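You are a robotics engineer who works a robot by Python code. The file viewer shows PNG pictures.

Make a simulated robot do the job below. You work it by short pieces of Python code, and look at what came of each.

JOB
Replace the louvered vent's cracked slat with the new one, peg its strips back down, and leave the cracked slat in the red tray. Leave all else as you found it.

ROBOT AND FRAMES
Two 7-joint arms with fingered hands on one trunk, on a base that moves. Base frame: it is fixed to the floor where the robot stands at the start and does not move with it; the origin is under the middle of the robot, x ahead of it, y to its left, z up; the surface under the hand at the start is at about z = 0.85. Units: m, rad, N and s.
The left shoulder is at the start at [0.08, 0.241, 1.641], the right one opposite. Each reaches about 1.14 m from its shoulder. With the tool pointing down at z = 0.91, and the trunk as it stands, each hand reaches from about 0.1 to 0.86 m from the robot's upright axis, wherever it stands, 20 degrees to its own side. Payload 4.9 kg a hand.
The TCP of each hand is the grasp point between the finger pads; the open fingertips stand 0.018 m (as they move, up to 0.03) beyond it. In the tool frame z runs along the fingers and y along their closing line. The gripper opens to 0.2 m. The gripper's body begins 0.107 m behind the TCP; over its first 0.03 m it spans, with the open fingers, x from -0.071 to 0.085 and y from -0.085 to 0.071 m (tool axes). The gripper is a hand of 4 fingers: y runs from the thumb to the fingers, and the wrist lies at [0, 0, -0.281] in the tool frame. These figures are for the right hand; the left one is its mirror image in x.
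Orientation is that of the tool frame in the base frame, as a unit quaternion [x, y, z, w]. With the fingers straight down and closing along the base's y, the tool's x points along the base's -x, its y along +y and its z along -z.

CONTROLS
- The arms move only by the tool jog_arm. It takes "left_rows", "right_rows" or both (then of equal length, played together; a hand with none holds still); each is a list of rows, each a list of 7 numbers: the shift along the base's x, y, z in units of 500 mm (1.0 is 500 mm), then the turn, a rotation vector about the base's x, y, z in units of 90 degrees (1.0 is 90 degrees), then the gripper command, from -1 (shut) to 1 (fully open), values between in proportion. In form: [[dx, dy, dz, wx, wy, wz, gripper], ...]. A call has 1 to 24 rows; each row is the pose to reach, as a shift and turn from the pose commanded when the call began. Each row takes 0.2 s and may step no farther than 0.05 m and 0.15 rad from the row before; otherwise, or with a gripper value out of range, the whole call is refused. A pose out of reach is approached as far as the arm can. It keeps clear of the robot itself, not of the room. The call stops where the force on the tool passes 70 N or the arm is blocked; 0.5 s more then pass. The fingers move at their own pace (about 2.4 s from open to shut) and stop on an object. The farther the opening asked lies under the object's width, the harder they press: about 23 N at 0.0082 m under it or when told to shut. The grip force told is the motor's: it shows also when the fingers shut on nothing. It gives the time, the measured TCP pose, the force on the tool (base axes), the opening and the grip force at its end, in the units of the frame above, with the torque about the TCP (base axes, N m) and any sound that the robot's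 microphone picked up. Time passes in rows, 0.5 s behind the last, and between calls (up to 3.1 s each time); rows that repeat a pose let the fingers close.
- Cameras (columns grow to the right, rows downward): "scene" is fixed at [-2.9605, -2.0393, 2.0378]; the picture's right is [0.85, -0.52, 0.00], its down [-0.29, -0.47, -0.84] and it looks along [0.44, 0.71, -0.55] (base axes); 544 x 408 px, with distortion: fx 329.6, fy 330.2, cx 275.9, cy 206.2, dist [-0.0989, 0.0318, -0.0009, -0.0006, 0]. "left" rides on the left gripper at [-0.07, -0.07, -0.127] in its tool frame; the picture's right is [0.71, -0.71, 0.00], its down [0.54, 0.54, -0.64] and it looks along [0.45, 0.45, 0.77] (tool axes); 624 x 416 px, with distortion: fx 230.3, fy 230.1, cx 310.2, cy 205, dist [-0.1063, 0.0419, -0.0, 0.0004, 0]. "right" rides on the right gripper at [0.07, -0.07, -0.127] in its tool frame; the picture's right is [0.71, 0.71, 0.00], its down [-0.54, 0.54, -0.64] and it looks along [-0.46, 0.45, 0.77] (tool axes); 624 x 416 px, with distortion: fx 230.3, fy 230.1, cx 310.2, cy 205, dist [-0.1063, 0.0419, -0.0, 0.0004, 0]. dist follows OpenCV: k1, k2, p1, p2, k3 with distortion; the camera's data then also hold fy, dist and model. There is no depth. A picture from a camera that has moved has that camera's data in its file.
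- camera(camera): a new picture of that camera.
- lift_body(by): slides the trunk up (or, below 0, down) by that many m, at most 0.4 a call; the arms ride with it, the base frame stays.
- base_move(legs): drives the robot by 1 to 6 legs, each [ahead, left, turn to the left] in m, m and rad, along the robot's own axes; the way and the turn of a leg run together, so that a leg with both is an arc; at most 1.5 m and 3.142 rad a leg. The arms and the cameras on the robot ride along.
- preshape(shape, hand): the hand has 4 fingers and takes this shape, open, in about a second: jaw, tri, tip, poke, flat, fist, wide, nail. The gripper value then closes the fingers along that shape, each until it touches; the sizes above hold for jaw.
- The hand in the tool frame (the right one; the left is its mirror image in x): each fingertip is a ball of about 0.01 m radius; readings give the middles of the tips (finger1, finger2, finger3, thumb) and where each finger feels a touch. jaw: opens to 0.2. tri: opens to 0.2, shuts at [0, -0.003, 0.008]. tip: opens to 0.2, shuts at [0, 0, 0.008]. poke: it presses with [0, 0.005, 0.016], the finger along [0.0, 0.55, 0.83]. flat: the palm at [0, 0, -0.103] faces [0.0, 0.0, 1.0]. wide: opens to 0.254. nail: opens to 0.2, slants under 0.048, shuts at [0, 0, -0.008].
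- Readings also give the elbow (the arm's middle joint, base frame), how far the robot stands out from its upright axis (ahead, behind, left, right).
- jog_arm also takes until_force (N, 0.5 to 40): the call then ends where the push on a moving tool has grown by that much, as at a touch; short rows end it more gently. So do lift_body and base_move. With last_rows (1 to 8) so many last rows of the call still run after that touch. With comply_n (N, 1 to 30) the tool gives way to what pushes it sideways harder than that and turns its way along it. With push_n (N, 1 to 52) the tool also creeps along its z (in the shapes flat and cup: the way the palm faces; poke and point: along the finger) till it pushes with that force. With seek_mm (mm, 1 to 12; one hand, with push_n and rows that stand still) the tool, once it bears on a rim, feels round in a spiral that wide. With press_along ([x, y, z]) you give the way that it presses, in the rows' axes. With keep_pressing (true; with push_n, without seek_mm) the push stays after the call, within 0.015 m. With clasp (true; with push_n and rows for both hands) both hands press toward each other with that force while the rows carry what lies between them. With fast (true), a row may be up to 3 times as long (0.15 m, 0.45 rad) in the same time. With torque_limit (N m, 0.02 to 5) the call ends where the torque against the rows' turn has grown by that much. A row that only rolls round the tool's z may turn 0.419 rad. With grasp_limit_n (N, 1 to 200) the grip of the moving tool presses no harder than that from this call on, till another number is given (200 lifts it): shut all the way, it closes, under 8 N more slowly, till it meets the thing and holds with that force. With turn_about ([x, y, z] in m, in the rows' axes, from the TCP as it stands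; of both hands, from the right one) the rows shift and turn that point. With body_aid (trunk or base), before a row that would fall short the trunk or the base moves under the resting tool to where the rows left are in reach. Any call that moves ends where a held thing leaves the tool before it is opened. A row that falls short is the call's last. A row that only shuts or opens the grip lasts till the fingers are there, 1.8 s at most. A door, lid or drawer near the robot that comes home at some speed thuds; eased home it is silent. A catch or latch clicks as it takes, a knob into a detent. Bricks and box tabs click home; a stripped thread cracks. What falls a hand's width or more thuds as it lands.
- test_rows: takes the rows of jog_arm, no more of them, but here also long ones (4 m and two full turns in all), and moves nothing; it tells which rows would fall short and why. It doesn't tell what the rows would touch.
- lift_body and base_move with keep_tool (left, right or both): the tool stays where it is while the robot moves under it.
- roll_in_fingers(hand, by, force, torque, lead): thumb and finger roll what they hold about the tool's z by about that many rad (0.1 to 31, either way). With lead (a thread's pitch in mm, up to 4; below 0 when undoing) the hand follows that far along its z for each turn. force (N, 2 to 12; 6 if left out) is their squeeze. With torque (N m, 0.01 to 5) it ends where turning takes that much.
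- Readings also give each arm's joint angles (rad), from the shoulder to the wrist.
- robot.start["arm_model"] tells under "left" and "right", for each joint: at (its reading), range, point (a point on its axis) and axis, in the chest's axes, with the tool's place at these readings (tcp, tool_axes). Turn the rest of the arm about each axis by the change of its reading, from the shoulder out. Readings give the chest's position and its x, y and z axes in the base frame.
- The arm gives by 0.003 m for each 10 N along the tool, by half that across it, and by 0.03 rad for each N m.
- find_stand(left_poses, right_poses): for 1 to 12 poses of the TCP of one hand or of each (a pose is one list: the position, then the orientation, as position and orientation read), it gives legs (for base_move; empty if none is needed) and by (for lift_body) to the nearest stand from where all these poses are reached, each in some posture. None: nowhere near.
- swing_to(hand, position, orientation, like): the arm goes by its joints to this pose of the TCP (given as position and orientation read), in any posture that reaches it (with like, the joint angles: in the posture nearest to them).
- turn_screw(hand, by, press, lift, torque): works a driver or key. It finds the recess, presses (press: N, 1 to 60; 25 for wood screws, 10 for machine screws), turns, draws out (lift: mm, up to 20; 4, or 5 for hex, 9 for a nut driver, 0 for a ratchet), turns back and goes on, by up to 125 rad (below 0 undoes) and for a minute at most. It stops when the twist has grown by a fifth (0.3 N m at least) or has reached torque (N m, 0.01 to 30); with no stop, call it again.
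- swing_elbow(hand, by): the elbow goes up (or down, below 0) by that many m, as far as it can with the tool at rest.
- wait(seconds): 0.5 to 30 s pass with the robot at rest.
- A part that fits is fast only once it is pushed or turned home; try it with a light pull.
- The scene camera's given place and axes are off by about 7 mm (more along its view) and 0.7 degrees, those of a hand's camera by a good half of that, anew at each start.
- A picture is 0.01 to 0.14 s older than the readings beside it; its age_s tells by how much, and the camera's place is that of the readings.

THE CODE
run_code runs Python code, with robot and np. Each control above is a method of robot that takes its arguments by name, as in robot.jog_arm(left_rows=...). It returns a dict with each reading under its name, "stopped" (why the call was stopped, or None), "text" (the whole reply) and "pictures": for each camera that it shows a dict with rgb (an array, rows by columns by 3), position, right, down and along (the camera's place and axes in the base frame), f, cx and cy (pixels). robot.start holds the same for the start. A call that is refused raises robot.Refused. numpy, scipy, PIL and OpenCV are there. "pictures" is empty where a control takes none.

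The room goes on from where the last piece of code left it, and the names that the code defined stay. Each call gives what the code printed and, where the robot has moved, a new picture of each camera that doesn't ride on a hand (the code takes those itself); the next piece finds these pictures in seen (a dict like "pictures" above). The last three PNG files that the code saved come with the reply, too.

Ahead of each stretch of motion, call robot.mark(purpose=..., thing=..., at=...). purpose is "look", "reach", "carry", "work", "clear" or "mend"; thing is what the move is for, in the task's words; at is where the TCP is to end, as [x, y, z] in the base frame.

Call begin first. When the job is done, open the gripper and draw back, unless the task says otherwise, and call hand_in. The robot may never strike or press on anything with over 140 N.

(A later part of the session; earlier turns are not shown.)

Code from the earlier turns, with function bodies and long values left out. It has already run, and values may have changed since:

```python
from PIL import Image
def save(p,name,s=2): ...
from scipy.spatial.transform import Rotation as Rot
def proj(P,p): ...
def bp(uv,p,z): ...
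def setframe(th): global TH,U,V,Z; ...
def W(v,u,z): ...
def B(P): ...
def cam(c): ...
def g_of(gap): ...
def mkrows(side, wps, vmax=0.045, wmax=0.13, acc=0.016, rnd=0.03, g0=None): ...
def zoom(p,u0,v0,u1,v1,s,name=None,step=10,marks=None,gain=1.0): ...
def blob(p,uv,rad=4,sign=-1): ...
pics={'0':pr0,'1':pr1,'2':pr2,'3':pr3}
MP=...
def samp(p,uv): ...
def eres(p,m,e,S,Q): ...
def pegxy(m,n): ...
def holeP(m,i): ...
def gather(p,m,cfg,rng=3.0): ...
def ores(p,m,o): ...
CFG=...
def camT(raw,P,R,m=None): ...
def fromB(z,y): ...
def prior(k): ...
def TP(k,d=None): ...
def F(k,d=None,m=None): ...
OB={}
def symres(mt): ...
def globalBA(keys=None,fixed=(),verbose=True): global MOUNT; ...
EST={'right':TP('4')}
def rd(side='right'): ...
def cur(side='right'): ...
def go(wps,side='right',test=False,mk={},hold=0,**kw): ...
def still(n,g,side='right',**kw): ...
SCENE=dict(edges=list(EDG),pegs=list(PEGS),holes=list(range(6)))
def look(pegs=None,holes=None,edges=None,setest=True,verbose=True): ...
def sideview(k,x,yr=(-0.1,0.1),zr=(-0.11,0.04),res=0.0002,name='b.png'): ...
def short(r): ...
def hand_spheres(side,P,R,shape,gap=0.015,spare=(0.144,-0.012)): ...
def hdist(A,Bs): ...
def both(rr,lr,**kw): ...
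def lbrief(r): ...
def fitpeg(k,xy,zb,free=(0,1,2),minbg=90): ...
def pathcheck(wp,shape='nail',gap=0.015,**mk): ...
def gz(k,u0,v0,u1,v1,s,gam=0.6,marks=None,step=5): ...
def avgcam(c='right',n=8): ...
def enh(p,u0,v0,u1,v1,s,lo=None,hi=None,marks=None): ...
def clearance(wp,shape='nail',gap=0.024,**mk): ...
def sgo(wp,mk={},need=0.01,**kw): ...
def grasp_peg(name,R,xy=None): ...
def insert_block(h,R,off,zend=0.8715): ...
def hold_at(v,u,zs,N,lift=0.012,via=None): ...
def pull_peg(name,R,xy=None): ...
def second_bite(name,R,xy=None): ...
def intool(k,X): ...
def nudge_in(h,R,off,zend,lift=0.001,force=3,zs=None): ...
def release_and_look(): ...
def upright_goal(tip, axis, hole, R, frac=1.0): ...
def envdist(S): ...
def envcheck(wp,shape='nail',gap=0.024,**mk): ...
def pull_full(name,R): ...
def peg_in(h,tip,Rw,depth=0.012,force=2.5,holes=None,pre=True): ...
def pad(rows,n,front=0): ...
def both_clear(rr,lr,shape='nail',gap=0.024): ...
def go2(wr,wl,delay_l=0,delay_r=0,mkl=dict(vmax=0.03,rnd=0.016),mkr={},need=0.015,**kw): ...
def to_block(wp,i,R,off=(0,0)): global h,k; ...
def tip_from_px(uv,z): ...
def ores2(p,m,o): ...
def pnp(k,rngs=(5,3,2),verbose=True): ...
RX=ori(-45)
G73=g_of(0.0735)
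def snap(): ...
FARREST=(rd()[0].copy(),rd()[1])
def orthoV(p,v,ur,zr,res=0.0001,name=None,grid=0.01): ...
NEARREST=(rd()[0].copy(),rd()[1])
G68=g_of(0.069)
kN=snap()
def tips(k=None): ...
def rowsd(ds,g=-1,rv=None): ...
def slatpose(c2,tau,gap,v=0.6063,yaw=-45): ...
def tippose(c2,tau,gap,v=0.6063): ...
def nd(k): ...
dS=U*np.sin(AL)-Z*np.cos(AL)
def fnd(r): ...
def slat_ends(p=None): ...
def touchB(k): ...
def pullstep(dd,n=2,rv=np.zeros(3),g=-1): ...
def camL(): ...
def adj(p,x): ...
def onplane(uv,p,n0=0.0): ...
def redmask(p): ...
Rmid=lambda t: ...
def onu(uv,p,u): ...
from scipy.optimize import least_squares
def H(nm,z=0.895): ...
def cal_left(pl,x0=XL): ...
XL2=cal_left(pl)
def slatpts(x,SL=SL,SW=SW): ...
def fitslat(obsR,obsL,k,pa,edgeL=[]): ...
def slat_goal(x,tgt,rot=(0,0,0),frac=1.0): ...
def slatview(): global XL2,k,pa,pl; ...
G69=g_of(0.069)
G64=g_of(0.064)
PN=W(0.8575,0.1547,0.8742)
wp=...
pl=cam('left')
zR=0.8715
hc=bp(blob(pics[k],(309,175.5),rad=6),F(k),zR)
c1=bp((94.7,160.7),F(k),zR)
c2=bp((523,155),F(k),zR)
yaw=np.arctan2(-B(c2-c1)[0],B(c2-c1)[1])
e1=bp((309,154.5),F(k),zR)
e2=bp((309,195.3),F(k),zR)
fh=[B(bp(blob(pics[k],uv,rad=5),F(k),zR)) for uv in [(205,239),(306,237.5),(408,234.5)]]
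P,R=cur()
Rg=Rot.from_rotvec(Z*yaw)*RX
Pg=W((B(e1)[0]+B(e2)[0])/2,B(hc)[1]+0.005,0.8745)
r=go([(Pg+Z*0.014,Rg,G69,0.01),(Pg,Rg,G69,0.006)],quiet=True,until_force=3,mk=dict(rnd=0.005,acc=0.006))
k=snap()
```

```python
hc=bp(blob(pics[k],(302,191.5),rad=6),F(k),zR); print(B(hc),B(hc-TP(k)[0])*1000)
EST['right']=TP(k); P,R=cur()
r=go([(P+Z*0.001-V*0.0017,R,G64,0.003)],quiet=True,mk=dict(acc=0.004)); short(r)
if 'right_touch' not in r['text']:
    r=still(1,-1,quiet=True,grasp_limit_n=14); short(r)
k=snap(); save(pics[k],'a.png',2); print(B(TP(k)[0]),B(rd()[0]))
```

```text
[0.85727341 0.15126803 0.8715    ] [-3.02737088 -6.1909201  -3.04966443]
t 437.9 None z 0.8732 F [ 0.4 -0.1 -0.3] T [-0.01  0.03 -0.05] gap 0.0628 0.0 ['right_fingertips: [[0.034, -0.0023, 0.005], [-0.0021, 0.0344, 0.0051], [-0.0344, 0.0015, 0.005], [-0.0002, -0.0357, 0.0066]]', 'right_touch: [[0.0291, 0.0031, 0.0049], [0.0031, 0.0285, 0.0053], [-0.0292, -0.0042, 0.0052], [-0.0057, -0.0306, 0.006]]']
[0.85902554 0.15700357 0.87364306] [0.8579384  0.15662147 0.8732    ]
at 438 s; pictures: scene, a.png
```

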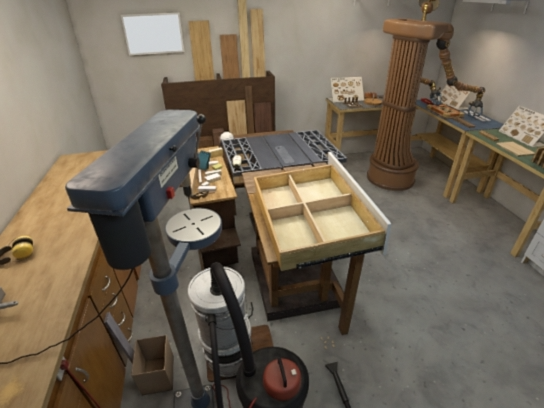

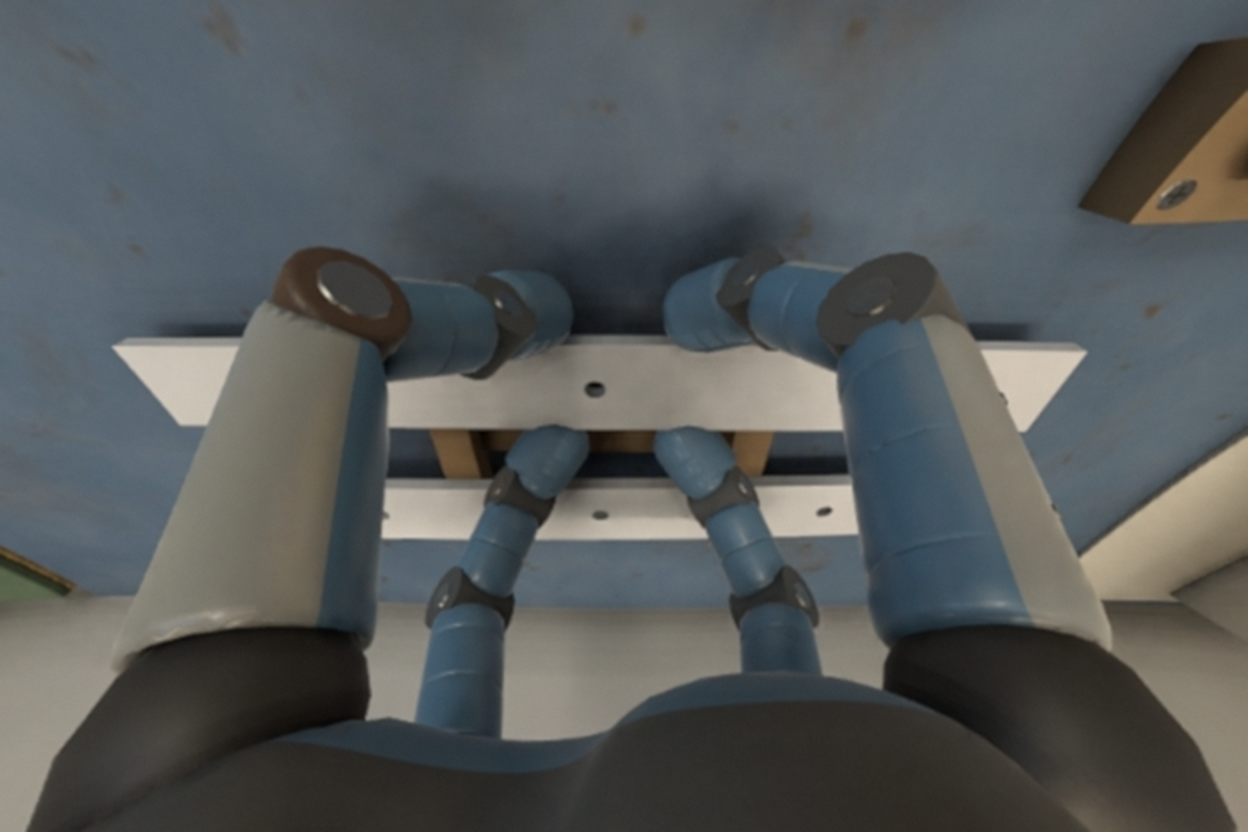

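```python
r=still(1,-1,quiet=True,grasp_limit_n=14); short(r)
k=snap(); save(pics[k],'a.png',2); print(B(TP(k)[0]),B(rd()[0]))
```

```text
t 438.9 None z 0.8735 F [-0.2 -0.1  0.2] T [-0.01  0.04  0.02] gap 0.0577 13.9 ['right_fingertips: [[0.032, -0.0044, 0.0053], [-0.0034, 0.0315, 0.005], [-0.0327, 0.0032, 0.0059], [-0.0005, -0.0343, 0.0053]]', 'right_touch: [[0.0262, 0.0008, 0.0063], [0.0019, 0.0268, 0.0043], [-0.0275, -0.0021, 0.0046], [-0.0053, -0.0302, 0.0058]]']
[0.85916259 0.15689272 0.87393888] [0.85809669 0.15646354 0.8735    ]
at 439 s; pictures: scene, a.png
```

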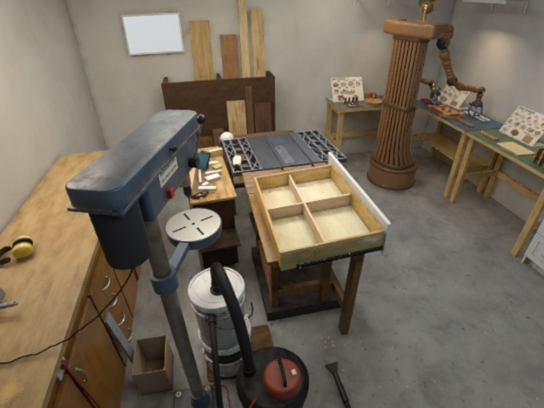

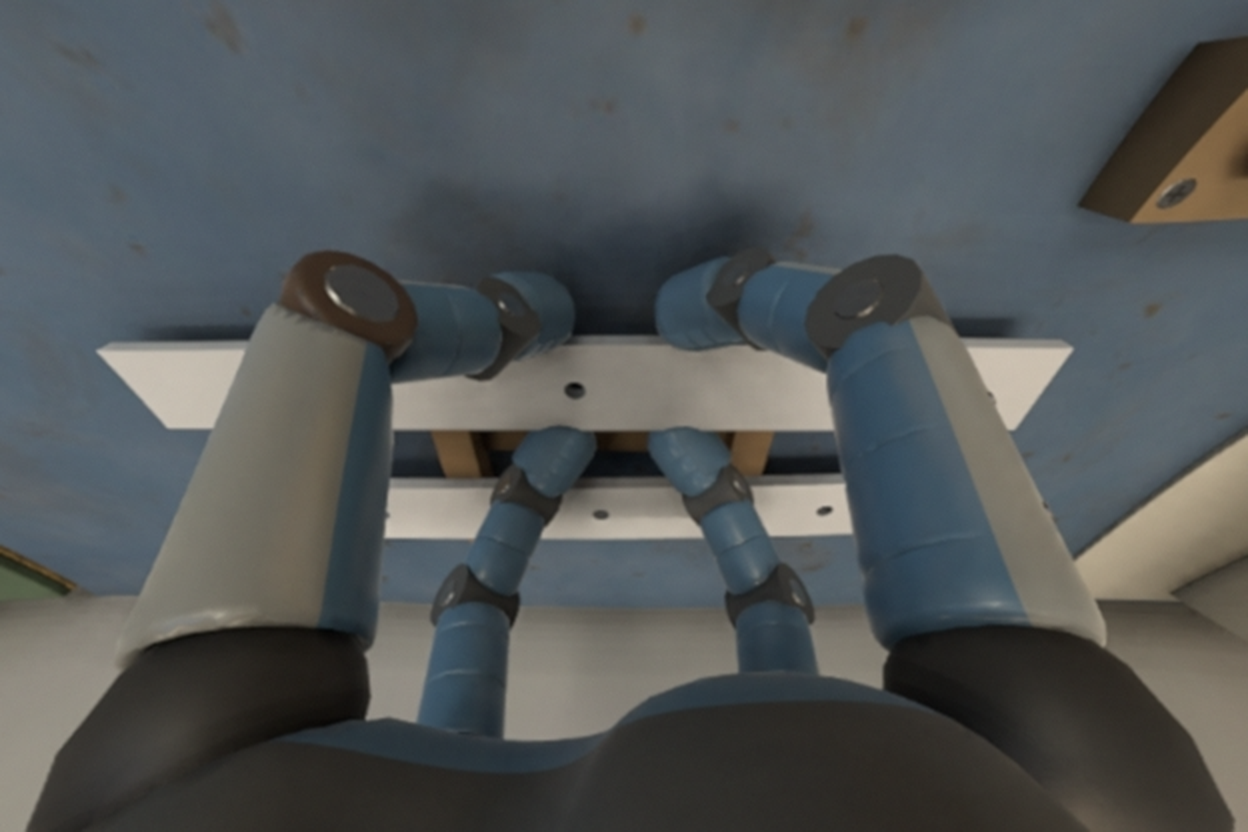

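```python
def corners4(k,guess,name='a.png'):
    ims=[zoom(pics[k],int(u)-10,int(v)-8,int(u)+10,int(v)+8,22,step=4,marks=[(u,v)]) for u,v in guess]
    Image.fromarray(np.vstack([np.hstack(ims[:2]),np.hstack(ims[2:4])])).save(name)
g4=[(48.5,175.5),(536.5,174),(83,214),(507,214.5)]
corners4(k,g4)
print([B(bp(uv,F(k),zR)).round(4) for uv in g4], B(bp(blob(pics[k],(287.5,195),rad=6),F(k),zR)))
```

```text
[array([ 0.8434, -0.0215,  0.8715]), array([0.8396, 0.31  , 0.8715]), array([ 0.8788, -0.022 ,  0.8715]), array([0.8767, 0.3109, 0.8715])] [0.85890205 0.14066048 0.8715    ]
at 439 s; pictures: a.png
```

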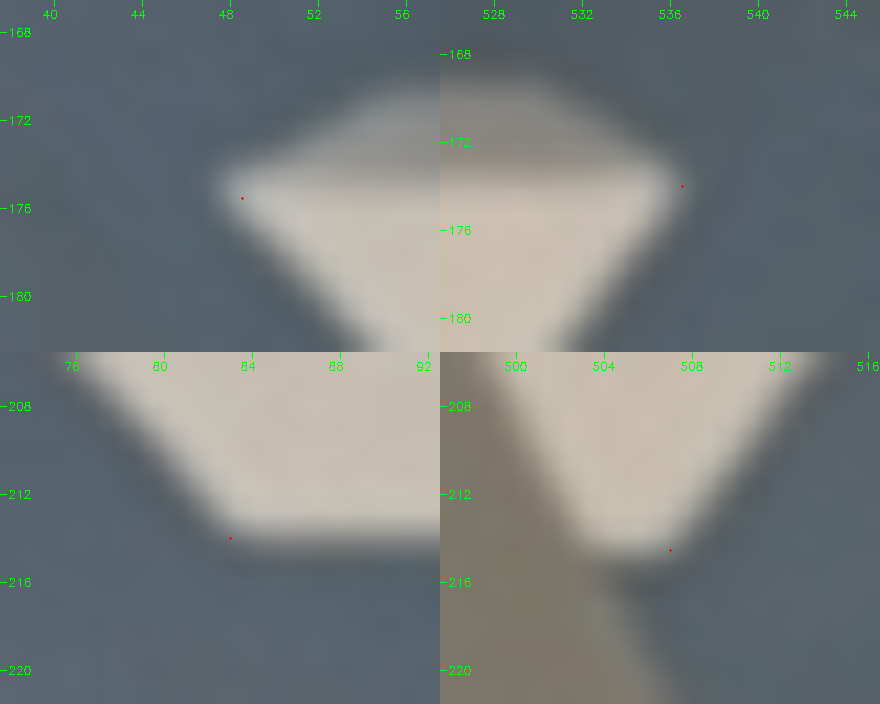

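```python
from scipy.ndimage import map_coordinates, gaussian_filter1d
STL,STW,STT=0.330,0.0365,0.006
def camTool(k): return camT(pics[k],np.zeros(3),Rot.identity())
def stripT(x):
    # strip frame in tool coords: origin = middle of the top face; a along v, b along u, c up
    Rs=RX.inv()*Rot.from_matrix(np.stack([V,U,Z],1)); return Rs.apply(x[:3]),Rs*Rot.from_rotvec(x[3:6])
def edge_obs(img,c,X0,X1,ts,sign,rng=3.0):
    out=[]
    for t in ts:
        X=X0+(X1-X0)*t; uv=proj(X,c); d=proj(X+(X1-X0)*1e-3,c)-uv; d/=np.linalg.norm(d); n=np.array([-d[1],d[0]])
        s=np.arange(-rng-2,rng+2.01,0.25); pr=np.mean([map_coordinates(img,(uv+d*o+s[:,None]*n)[:,::-1].T,order=1,mode='nearest') for o in (-1.5,-0.5,0.5,1.5)],0)
        if not(2<uv[0]<621 and 2<uv[1]<413): continue
        g=np.gradient(gaussian_filter1d(pr,2))*sign; g[:8]=-9; g[-8:]=-9; i=g.argmax()
        if i<=8 or i>=len(g)-9 or g[i]<0.004: continue
        i2=i+0.5*(g[i-1]-g[i+1])/(g[i-1]-2*g[i]+g[i+1]); out.append((t,uv+n*np.interp(i2,np.arange(len(s)),s),n))
    return out
def fingermask(k,X):
    # True where the ray to tool point X is clear of the fingers (by pixel columns of the two near fingers)
    return True
def fitstrip(k,x0,free=False,show=True,hole=True):
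    c=camTool(k); img=(pics[k]['rgb'].astype(float).min(2)/255)**2.2; x=np.r_[x0[:6],STL,STW]
    def pt(x,a,b,z=0): o,Rs=stripT(x); return o+Rs.apply([a*x[7]/2,b*x[6]/2,z*STT])
    def vis(uv):
        u,v=uv; l0=np.interp(v,[150,215],[128,100]); r1=np.interp(v,[150,215],[482,506])
        if v>205: return u<l0 or 199<u<252 or 302<u<320 or 372<u<412 or u>r1
        return u<l0 or u>r1 or 292<u<323
    E=[((1,-1,0),(1,1,0),-1,60),((-1,-1,0),(1,-1,0),-1,9),((-1,1,0),(1,1,0),1,9),((-1,-1,0),(-1,1,0),1,60)]
    for rng in (4,2.5,1.5):
        O=[]
        for a,b,sg,n in E:
            for t,uv,nn in edge_obs(img,c,pt(x,*a),pt(x,*b),np.linspace(0.04 if n>20 else 0.15,0.96 if n>20 else 0.85,n),sg,rng if a!=(-1,-1,0) or b!=(-1,1,0) else min(rng,2)):
                if vis(uv) or n<20 and (uv[0]<100 or uv[0]>507): O.append((np.array(a)+(np.array(b)-np.array(a))*t,uv,nn))
        hb=blob(pics[k],proj(pt(x,0,0),c),rad=6.5)
        def f(x):
            r=[(proj(pt(x,*q),c)-uv)@nn/0.3 for q,uv,nn in O]
            return np.r_[r,(proj(pt(x,0,0),c)-hb)/(np.array([0.25,0.8]) if hole else 50),(x[6]-STL)/(0.003 if free else 1e-4),(x[7]-STW)/(0.002 if free else 1e-4),(x[2]-x0[2])/(0.0002 if free else 0.003),(x[3:6]-x0[3:6])/0.1]
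        s=least_squares(f,x,x_scale=1e-3,loss='soft_l1'); x=s.x
    if show:
        print('strip in hand (v,u,z) mm',(x[:3]*1000).round(2),'rot deg',np.degrees(x[3:6]).round(2),x[6:].round(4),'n',len(O),'rms',np.sqrt(np.mean(s.fun[:len(O)]**2)).round(2)*0.3,'hole res',(proj(pt(x,0,0),c)-hb).round(2),'sd',(np.sqrt(np.diag(np.linalg.inv(s.jac.T@s.jac)))*1000).round(2))
        zoom(pics[k],30,150,594,240,2,'b.png',step=50,marks=[o[1] for o in O])
    return x
xS=fitstrip(k,np.array([-0.0003,-0.016,-0.0024,0.015,0,0]),free=True)
```

```text
strip in hand (v,u,z) mm [ -0.06 -16.25  -2.38] rot deg [ 1.04 -0.35  0.68] [0.3324 0.0361] n 51 rms 0.069 hole res [-0.01  0.47] sd [0.16 0.17 0.2  0.83 6.38 0.72 0.55 0.21]
at 439 s; pictures: b.png
```

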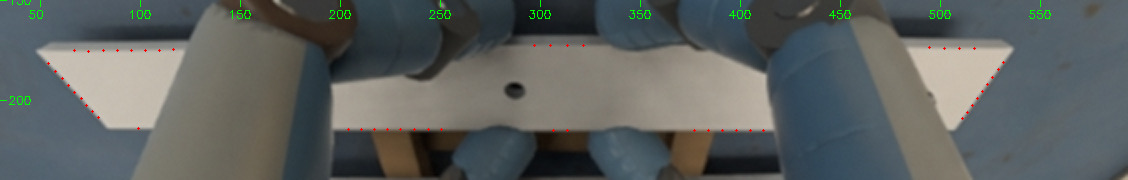

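```python
STL,STW=0.331,0.036
xS=fitstrip(k,xS)
def strip_goal(x,ctr,pitch=0.0,yaw=None,roll=0.0):
    o,Rs=stripT(x); Rw=Rot.from_rotvec(U*pitch+V*roll)*Rot.from_rotvec(Z*(MP['th'] if yaw is None else yaw))*Rot.from_matrix(np.stack([V,U,Z],1))
    R=Rw*Rs.inv(); return ctr-R.apply(o),R
def strip_now(x,k=None):
    P,R=TP(k) if k else cur(); o,Rs=stripT(x); c=P+R.apply(o); M=(R*Rs)
    return c,M
EST['right']=TP(k); P,R=cur()
Ph,Rh=strip_goal(xS,H('N2',0.895+0.006+0.010),pitch=np.radians(-3)); print(B(Ph),np.degrees(B((Rh*RX.inv()).as_rotvec())))
wp=[(P+Z*0.03,R,-1,0.012),(W(0.82,0.16,0.942),R,-1,0.03),(W(0.56,0.22,0.942),Rh,-1,0.04),(Ph-U*0.04+Z*0.018-V*0.003,Rh,-1,0.035),(Ph+Z*0.012,Rh,-1,0.02),(Ph,Rh,-1,0.008)]
go(wp,test=True,mk=dict(rnd=0.02)); print(envcheck(wp,'jaw',0.05,rnd=0.02),clearance(wp,'jaw',0.05,rnd=0.02))
# strip vs left hand
rows=mkrows('right',wp,rnd=0.02); HL=hand_spheres('left',*rd('left'),'jaw',0.0); o,Rs=stripT(xS); dm=[]
for rw in rows:
    Pp=P+rw[:3]*0.5; Rr=Rot.from_rotvec(rw[3:6]*np.pi/2)*R
    Q=np.array([Pp+Rr.apply(o+Rs.apply([a,b,-0.003])) for a in (-0.018,0.018) for b in np.linspace(-0.165,0.165,34)])
    dm.append((np.linalg.norm(Q[:,None]-HL[None,:,:3],axis=2)-HL[None,:,3]).min())
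print(np.round(dm,3))
```

```text
strip in hand (v,u,z) mm [ -0.47 -16.18  -1.84] rot deg [ 1.04 -0.33  0.68] [0.331 0.036] n 51 rms 0.069 hole res [-0.02  0.47] sd [0.07 0.17 0.06 0.83 4.02 0.72 0.1  0.09]
[0.5240526  0.36681742 0.91257903] [-1.01637604 -2.66855843 -0.93228334]
19 rows every row is in reach
{'blkF1': 0.158, 'blkF1b': 0.155, 'blkF0': 0.022, 'blkF0b': 0.022, 'vent': -0.008, 'pegblock': 0.102, 'base': 0.031, 'bench': 0.003, 'card': 0.213} 0.067
[0.277 0.275 0.271 0.257 0.239 0.21  0.182 0.158 0.138 0.125 0.116 0.105
 0.077 0.054 0.042 0.037 0.036 0.032 0.032]
at 439 s; pictures: scene, b.png
```

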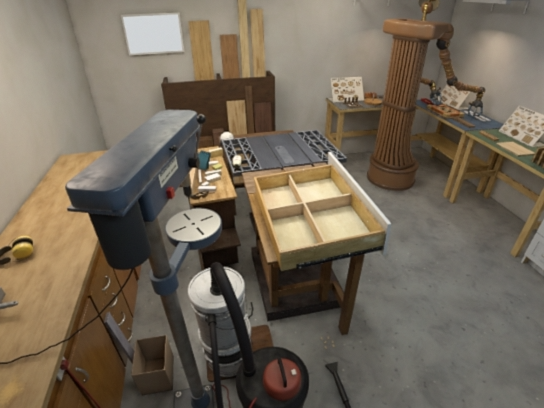

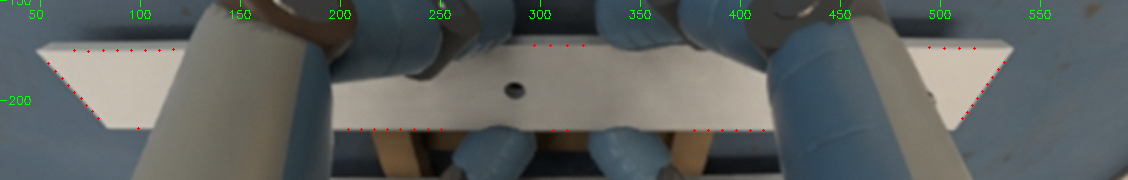

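```python
Ph=Ph+Z*0.003
wp=[(P+Z*0.03,R,-1,0.012),(W(0.82,0.16,0.942),R,-1,0.03),(W(0.56,0.22,0.942),Rh,-1,0.04),(Ph-U*0.04+Z*0.018-V*0.003,Rh,-1,0.035),(Ph+Z*0.012,Rh,-1,0.02),(Ph,Rh,-1,0.008)]
robot.mark(purpose='carry',thing='near strip back onto the louvered vent',at=(Ph-Z*0.012).tolist())
r=go(wp,quiet=True,mk=dict(rnd=0.02)); short(r)
k=snap(); save(pics[k],'a.png',2); print(B(TP(k)[0]),B(rd()[0]))
pl=cam('left'); save(pl,'l.png',2); print(SCENE['edges'])
```

```text
t 443.9 None z 0.9167 F [-0.4  0.2  0.3] T [-0.01  0.03 -0.01] gap 0.0577 14.3 ['right_fingertips: [[0.0324, -0.0026, 0.0062], [-0.0027, 0.0319, 0.0062], [-0.0319, 0.0017, 0.0057], [0.0001, -0.0364, 0.0057]]', 'right_touch: [[0.0276, 0.0016, 0.0058], [0.0021, 0.0278, 0.006], [-0.0279, -0.003, 0.0061], [-0.0056, -0.0312, 0.006]]']
[0.52341126 0.3689675  0.91684315] [0.5228756  0.36855652 0.9167    ]
['R0o', 'R0i', 'R1i', 'R1o', 'bF1u', 'bN1u', 'bF0u', 'bN0u', 'bF1v', 'bF0v', 'bF1i', 'bF0i', 'bN1i', 'bN0i', 'bF1j', 'bF0j', 'P0', 'P1', 'Pa', 'Pb']
at 444 s; pictures: scene, a.png, l.png
```

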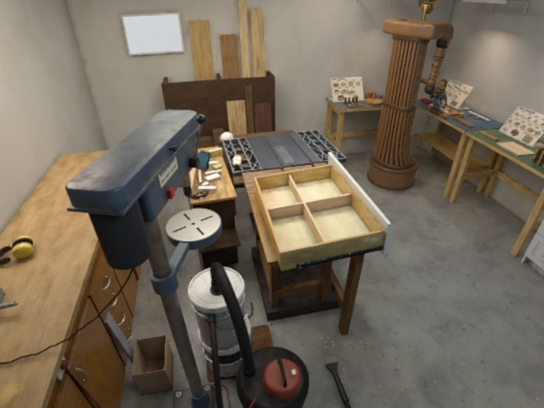

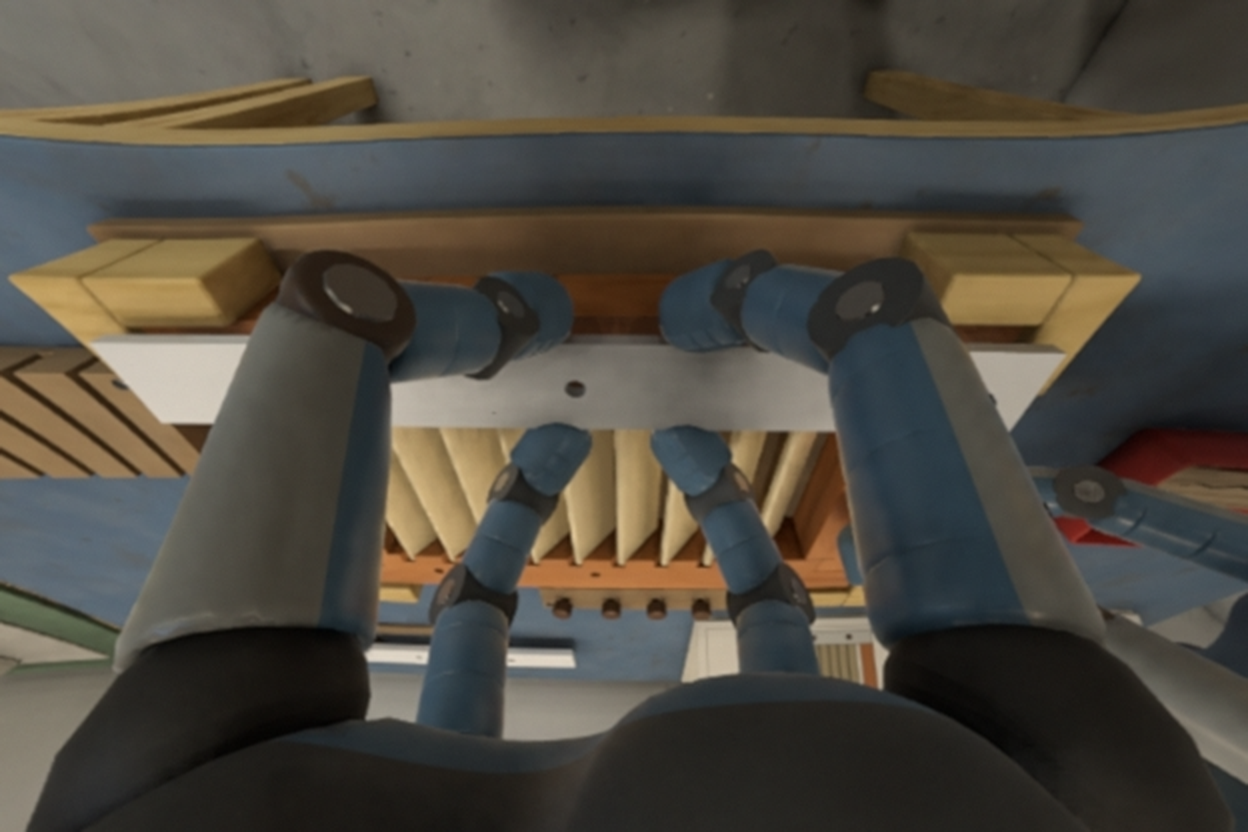

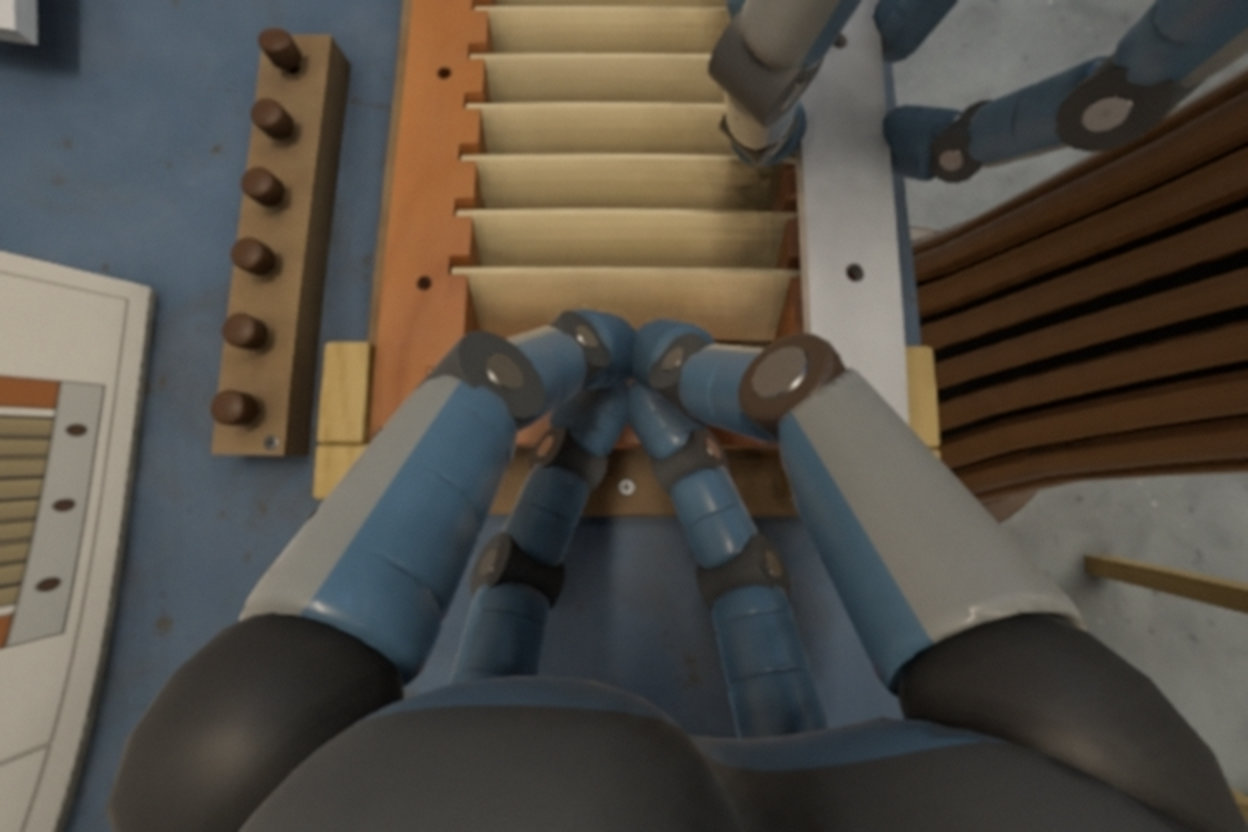

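```python
def strip_init(k,x0,g4,hole):
    c=camTool(k)
    def f(x):
        o,Rs=stripT(x); Q=[(-1,-1),(-1,1),(1,-1),(1,1)]
        return np.r_[np.concatenate([proj(o+Rs.apply([a*STW/2,b*STL/2,0]),c)-uv for (a,b),uv in zip(Q,g4) if uv is not None]),proj(o,c)-hole,(x-x0[:6])/0.02]
    return least_squares(f,x0[:6],x_scale=1e-3).x
x1=strip_init(k,xS,[(46,171),(532,176),(81,211),(506,215)],(287.5,194.3))
xS=fitstrip(k,x1)
CFG[k]=dict(edges=list(SCENE['edges']),pegs=[],holes=[]); pnp(k); EST['right']=TP(k)
print({n:len(v) for n,v in OB[k].items()}, list(OB[k].keys()))
def strip_err(k,x,nm):
    c,M=strip_now(x,k); Mb=Rot.from_matrix(np.stack([V,U,Z],0))*M
    print('strip top centre - hole',(B(c-H(nm,0.901))*1000).round(1),'rot',np.degrees(Mb.as_rotvec()).round(2),'(yaw goal %.2f)'%np.degrees(MP['th']))
strip_err(k,xS,'N2')
XL2=XL2; 
print(proj(H('F2'),F(k)),blob(pics[k],(298,287.5),rad=3.5),proj(H('F1'),F(k)),blob(pics[k],(219.5,286.3),rad=3.5))
```

```text
strip in hand (v,u,z) mm [ -0.65 -15.91  -2.34] rot deg [ 0.73 -0.11 -0.42] [0.331 0.036] n 50 rms 0.11399999999999999 hole res [0.03 0.44] sd [0.07 0.17 0.07 0.84 4.24 0.77 0.1  0.09]
pic 177 TCP [0.5231 0.3686 0.9164] z-> [ 0.0472 -0.0171 -0.9987] y-> [0.7138 0.7    0.0218] d [-0.4 -0.3 -0.4 -0.5 -0.1  0.8] n 76 sd [0.64 0.36 0.1 ]
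{'e': 7, 'p': 0, 'h': 0} ['e', 'p', 'h']
strip top centre - hole [-1.   2.  13.3] rot [-0.23 -2.83 -0.99] (yaw goal -0.23)
[297.19530027 286.91304915] [297.20745783 286.91461971] [219.12544753 284.94706549] [219.09045226 285.00125628]
at 444 s; pictures: b.png
```

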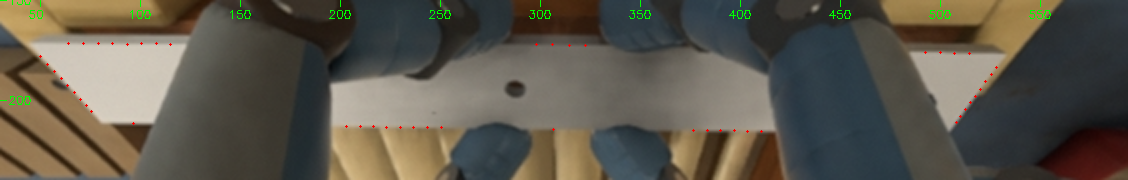

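```python
def cal_left2(pl,x0,names,zs={}):
    obs={nm:blob(pl,blob(pl,proj(H(nm,zs.get(nm,0.895)),adj(pl,x0)),rad=7),rad=5) for nm in names}
    def f(x): q=adj(pl,x); return np.r_[np.concatenate([(proj(H(n,zs.get(n,0.895)),q)-o)/0.15 for n,o in obs.items()]),(x[:3]-x0[:3])/0.0004,(x[3:]-x0[3:])/0.002]
    s=least_squares(f,x0); print('left cal',(s.x*1000).round(1),(s.fun[:2*len(names)]*0.15).round(2)); return s.x
XL3=cal_left2(pl,XL2,['F2','F3']); pa=adj(pl,XL3)
c,M=strip_now(xS,k)
for nm,b,uv in [('N2',0,(420,20)),('N3',0.1002,(427,136))]:
    Xh=c+M.apply([0,b,0]); o=blob(pl,uv,rad=6); print(nm,proj(Xh,pa).round(1),o.round(1),(B(bp(o,pa,Xh[2])-H(nm,0.901))*1000).round(1),(B(Xh-H(nm,0.901))*1000).round(1))
zoom(pl,390,0,480,230,4,'l.png',step=20)
```

```text
left cal [ 3.7 -3.4 -3.1 -2.1  2.1  4.1] [ 0.04  0.15 -0.04 -0.17]
N2 [418.5  19.6] [416.4  18.1] [ 0.6  0.6 13.3] [-1.   2.  13.3]
N3 [427.  135.3] [426.8 135.9] [ 0.6  2.5 13. ] [ 0.3  2.  13. ]
at 444 s; pictures: l.png
```

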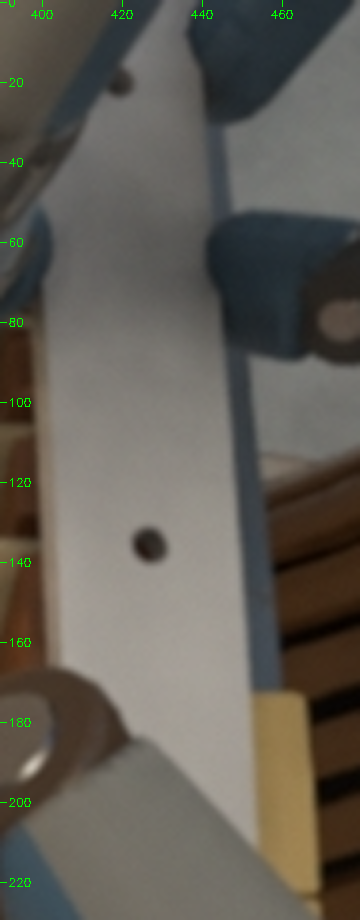

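```python
Pn,Rn=strip_goal(xS,H('N2',0.901+0.0072)-U*0.0002-V*0.0001,pitch=np.radians(-3))
r=go([(Pn,Rn,-1,0.003)],quiet=True,until_force=2.5,mk=dict(acc=0.003)); short(r)
def stripview(nm):
    global k,pl,xS
    k=look(); xS=fitstrip(k,xS); strip_err(k,xS,nm); save(pics[k],'a.png',2); pl=cam('left')
stripview('N2')
```

```text
t 444.9 None z 0.9095 F [ 0.5 -0.5  0.4] T [ 0.05 -0.02 -0.03] gap 0.0577 13.5 ['right_fingertips: [[0.0324, -0.0026, 0.0062], [-0.0027, 0.0319, 0.0062], [-0.0319, 0.0017, 0.0057], [0.0001, -0.0364, 0.0057]]', 'right_touch: [[0.0277, 0.0024, 0.006], [0.0019, 0.0279, 0.0062], [-0.0285, -0.0037, 0.0058], [-0.0053, -0.0303, 0.0062]]']
pic 178 TCP [0.5227 0.3663 0.9094] z-> [ 0.0475 -0.0162 -0.9987] y-> [0.7076 0.7062 0.0222] d [-0.6 -0.2 -1.3 -0.8  0.3  1.4] n 86 sd [0.63 0.36 0.1 ]
   vs tracked [-1.  -0.1 -1. ] [-3.2  2.8 -4.7]
strip in hand (v,u,z) mm [ -0.64 -15.9   -2.38] rot deg [ 0.74 -0.22 -0.39] [0.331 0.036] n 50 rms 0.111 hole res [0.06 0.44] sd [0.07 0.17 0.07 0.86 4.15 0.76 0.1  0.09]
strip top centre - hole [-1.2 -0.3  6.2] rot [-0.18 -2.95 -0.46] (yaw goal -0.23)
at 445 s; pictures: scene, b.png, a.png
```

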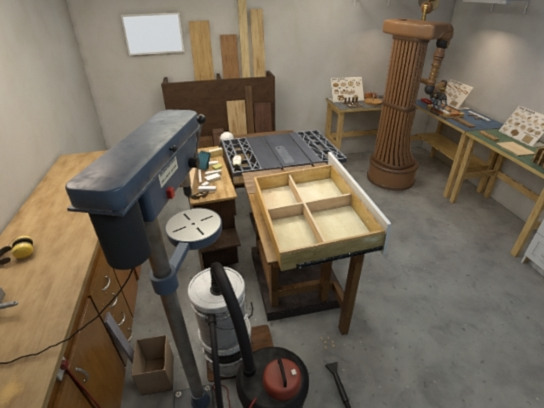

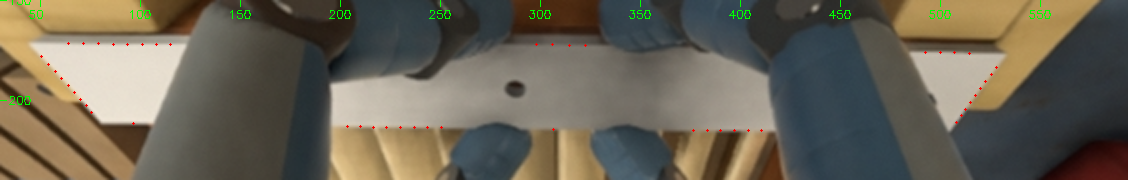

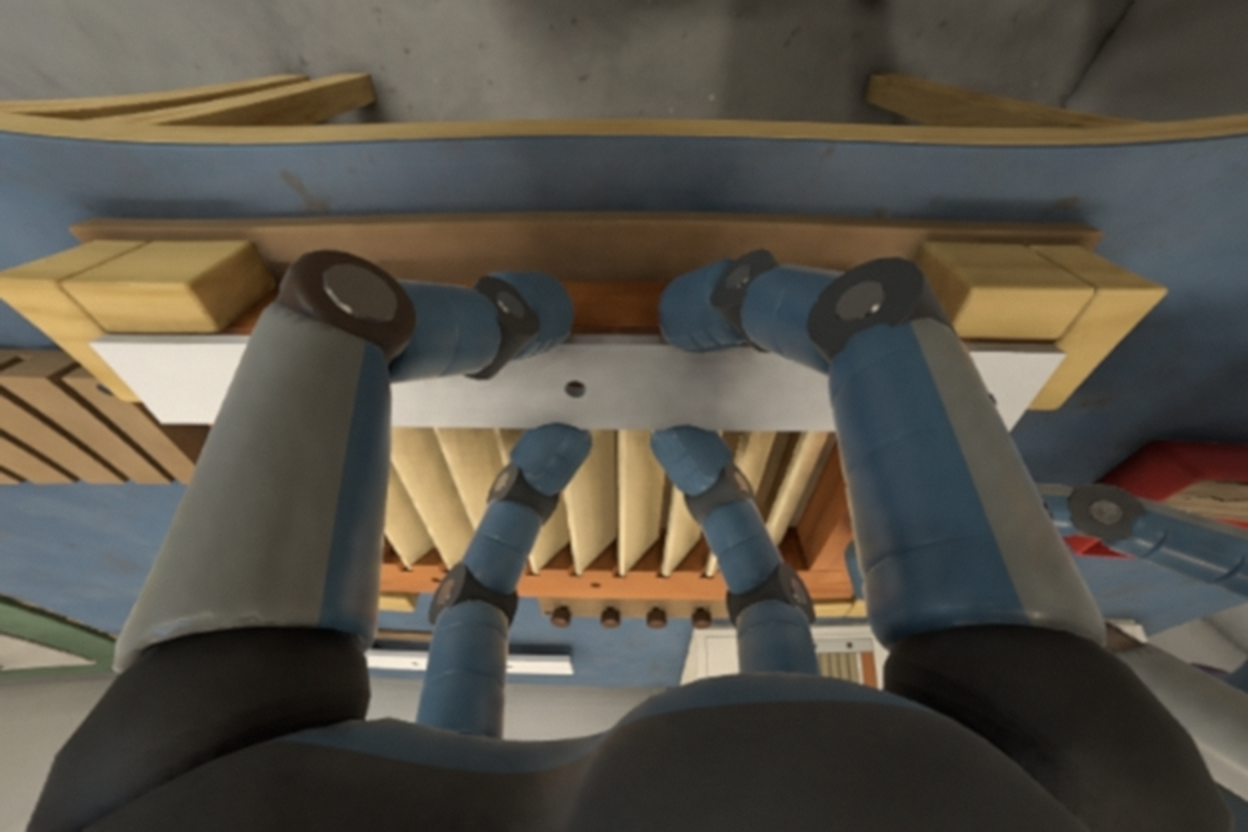

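```python
Pn,Rn=strip_goal(xS,H('N2',0.901)-V*0.0001,pitch=np.radians(-3))
r=go([(Pn+Z*0.0058,Rn,-1,0.001),(Pn-Z*0.0003,Rn,-1,0.0018)],quiet=True,until_force=4,mk=dict(acc=0.002,rnd=0.0005)); short(r)
stripview('N2'); zoom(pl,390,0,480,230,4,'l.png',step=20)
XL3=cal_left2(pl,XL3,['F2','F3']); pa=adj(pl,XL3); c,M=strip_now(xS,k); Xh=c+M.apply([0,0.1002,0]); o=blob(pl,proj(Xh,pa),rad=6); print((B(bp(o,pa,Xh[2])-H('N3',0.901))*1000).round(1),(B(Xh-H('N3',0.901))*1000).round(1))
```

```text
t 446.5 stopped in row 5 (right hand): the force on the tool changed by as much as was asked; the commanded pose now lies on the row's line, as far along as the tool got z 0.908 F [-0.6  0.1  0. ] T [0.01 0.04 0.03] gap 0.0583 14.2 ['right_fingertips: [[0.0337, -0.003, 0.006], [-0.0021, 0.0321, 0.0061], [-0.0315, 0.0018, 0.0047], [0.0001, -0.0364, 0.0057]]', 'right_touch: [[0.0293, 0.0021, 0.0066], [0.0032, 0.0278, 0.0062], [-0.0276, -0.0028, 0.0066], [-0.0049, -0.0317, 0.0067]]']
pic 179 TCP [0.5239 0.365  0.9088] z-> [ 0.048  -0.0078 -0.9988] y-> [0.7002 0.7134 0.0281] d [ 0.2  0.2 -0.3 -1.4  0.6  2.6] n 84 sd [0.37 0.31 0.09]
   vs tracked [ 0.9 -0.2  0.8] [-1.  -0.3  1.6]
strip in hand (v,u,z) mm [ -0.86 -15.68  -2.27] rot deg [ 0.7  -0.78  0.04] [0.331 0.036] n 50 rms 0.078 hole res [0.04 0.44] sd [0.07 0.17 0.06 0.85 4.15 0.73 0.1  0.09]
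strip top centre - hole [-0.1 -1.3  5.6] rot [ 0.24 -3.53  0.57] (yaw goal -0.23)
left cal [ 3.8 -3.7 -3.3 -1.6  1.7  4.4] [-0.02  0.09  0.   -0.1 ]
[-0.4 -1.   6. ] [-1.5 -1.3  6. ]
at 447 s; pictures: scene, b.png, a.png, l.png
```

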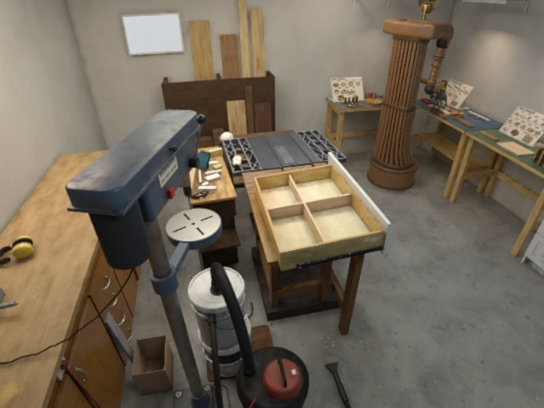

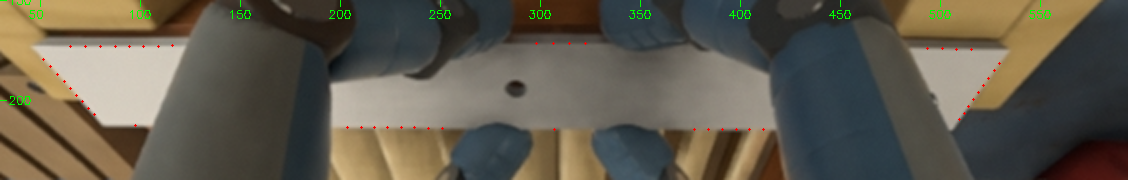

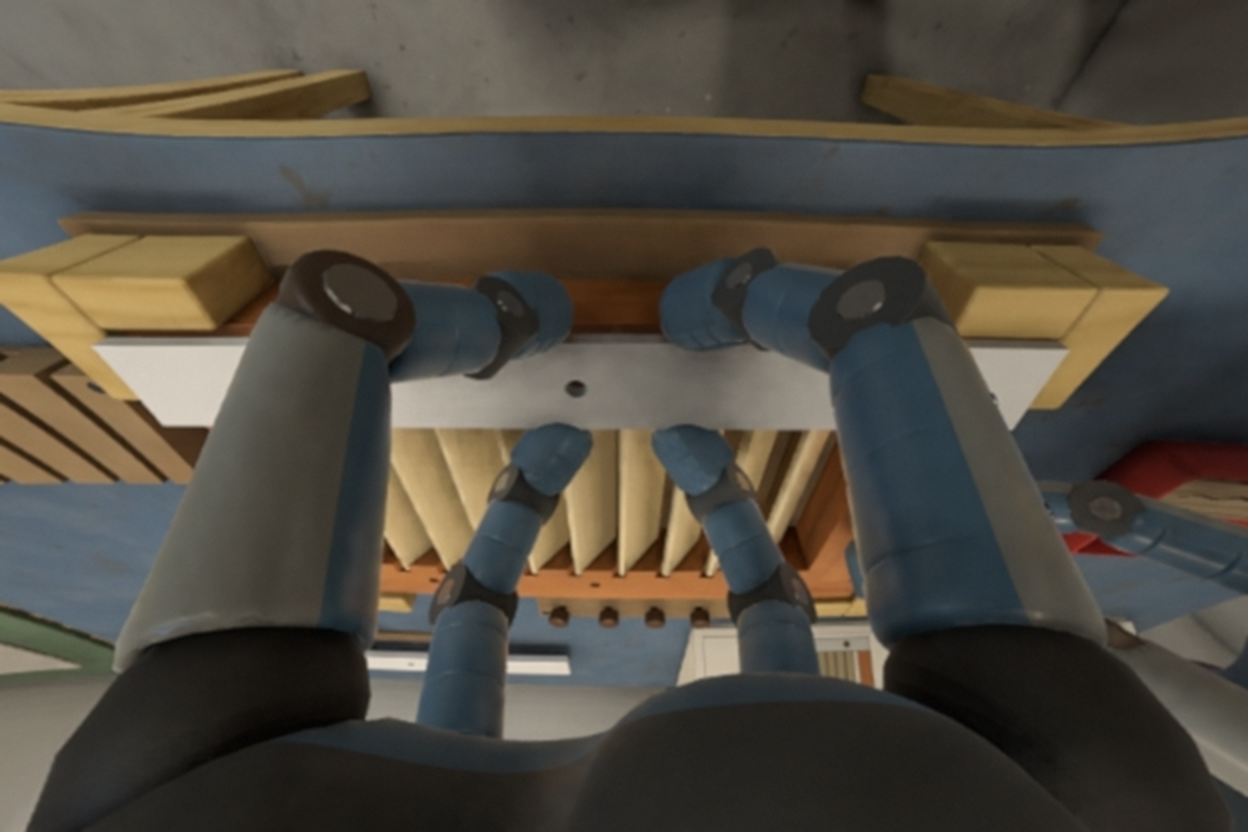

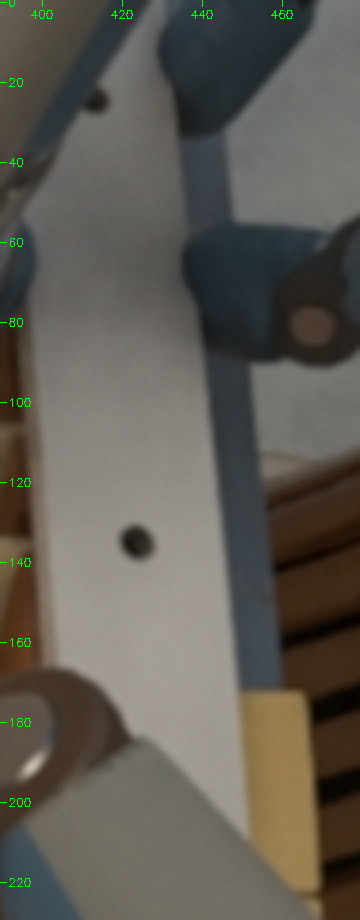

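```python
Pn,Rn=strip_goal(xS,H('N2',0.901)-V*0.0003,pitch=np.radians(-8),yaw=MP['th']+0.002)
r=go([(Pn+Z*0.0075,Rn,-1,0.002)],quiet=True,mk=dict(acc=0.002,wmax=0.03)); short(r)
def stripview(nm):
    global k,pl,xS,XL3
    k=look(); xS=fitstrip(k,xS); strip_err(k,xS,nm); save(pics[k],'a.png',2); pl=cam('left')
    XL3=cal_left2(pl,XL3,['F2','F3']); pa=adj(pl,XL3); c,M=strip_now(xS,k); Xh=c+M.apply([0,0.1002,0]); o=blob(pl,proj(Xh,pa),rad=6); print('hole 3: left cam',(B(bp(o,pa,Xh[2])-H('N3',0.901))*1000).round(1),'right cam',(B(Xh-H('N3',0.901))*1000).round(1))
stripview('N2')
```

```text
t 460.0 None z 0.9099 F [-2.8 -0.5 -1.6] T [0.   0.05 0.07] gap 0.0578 14.2 ['right_fingertips: [[0.0337, -0.003, 0.006], [-0.0021, 0.0321, 0.0061], [-0.0315, 0.0018, 0.0047], [-0.0005, -0.0358, 0.0067]]', 'right_touch: [[0.0297, 0.0017, 0.0064], [0.003, 0.0277, 0.0057], [-0.0265, -0.0028, 0.0055], [-0.005, -0.031, 0.0054]]']
pic 180 TCP [0.5239 0.3665 0.9107] z-> [ 0.1248 -0.0136 -0.9921] y-> [0.7047 0.7051 0.0789] d [-0.7  0.1  0.  -0.6  0.8  2.2] n 80 sd [0.65 0.4  0.1 ]
   vs tracked [0.2 0.2 0. ] [-1.4  0.9 -0.2]
strip in hand (v,u,z) mm [ -0.83 -15.73  -2.34] rot deg [ 0.95 -0.65  0.32] [0.331 0.036] n 51 rms 0.126 hole res [0.01 0.43] sd [0.07 0.17 0.07 0.84 4.24 0.72 0.1  0.09]
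strip top centre - hole [-0.1  0.1  7.5] rot [ 0.16 -7.82  0.18] (yaw goal -0.23)
left cal [ 3.8 -3.8 -3.4 -1.4  1.7  4.4] [-0.01  0.04  0.   -0.04]
hole 3: left cam [-0.1  0.7  7.7] right cam [-0.8  0.1  7.7]
at 460 s; pictures: scene, b.png, a.png
```

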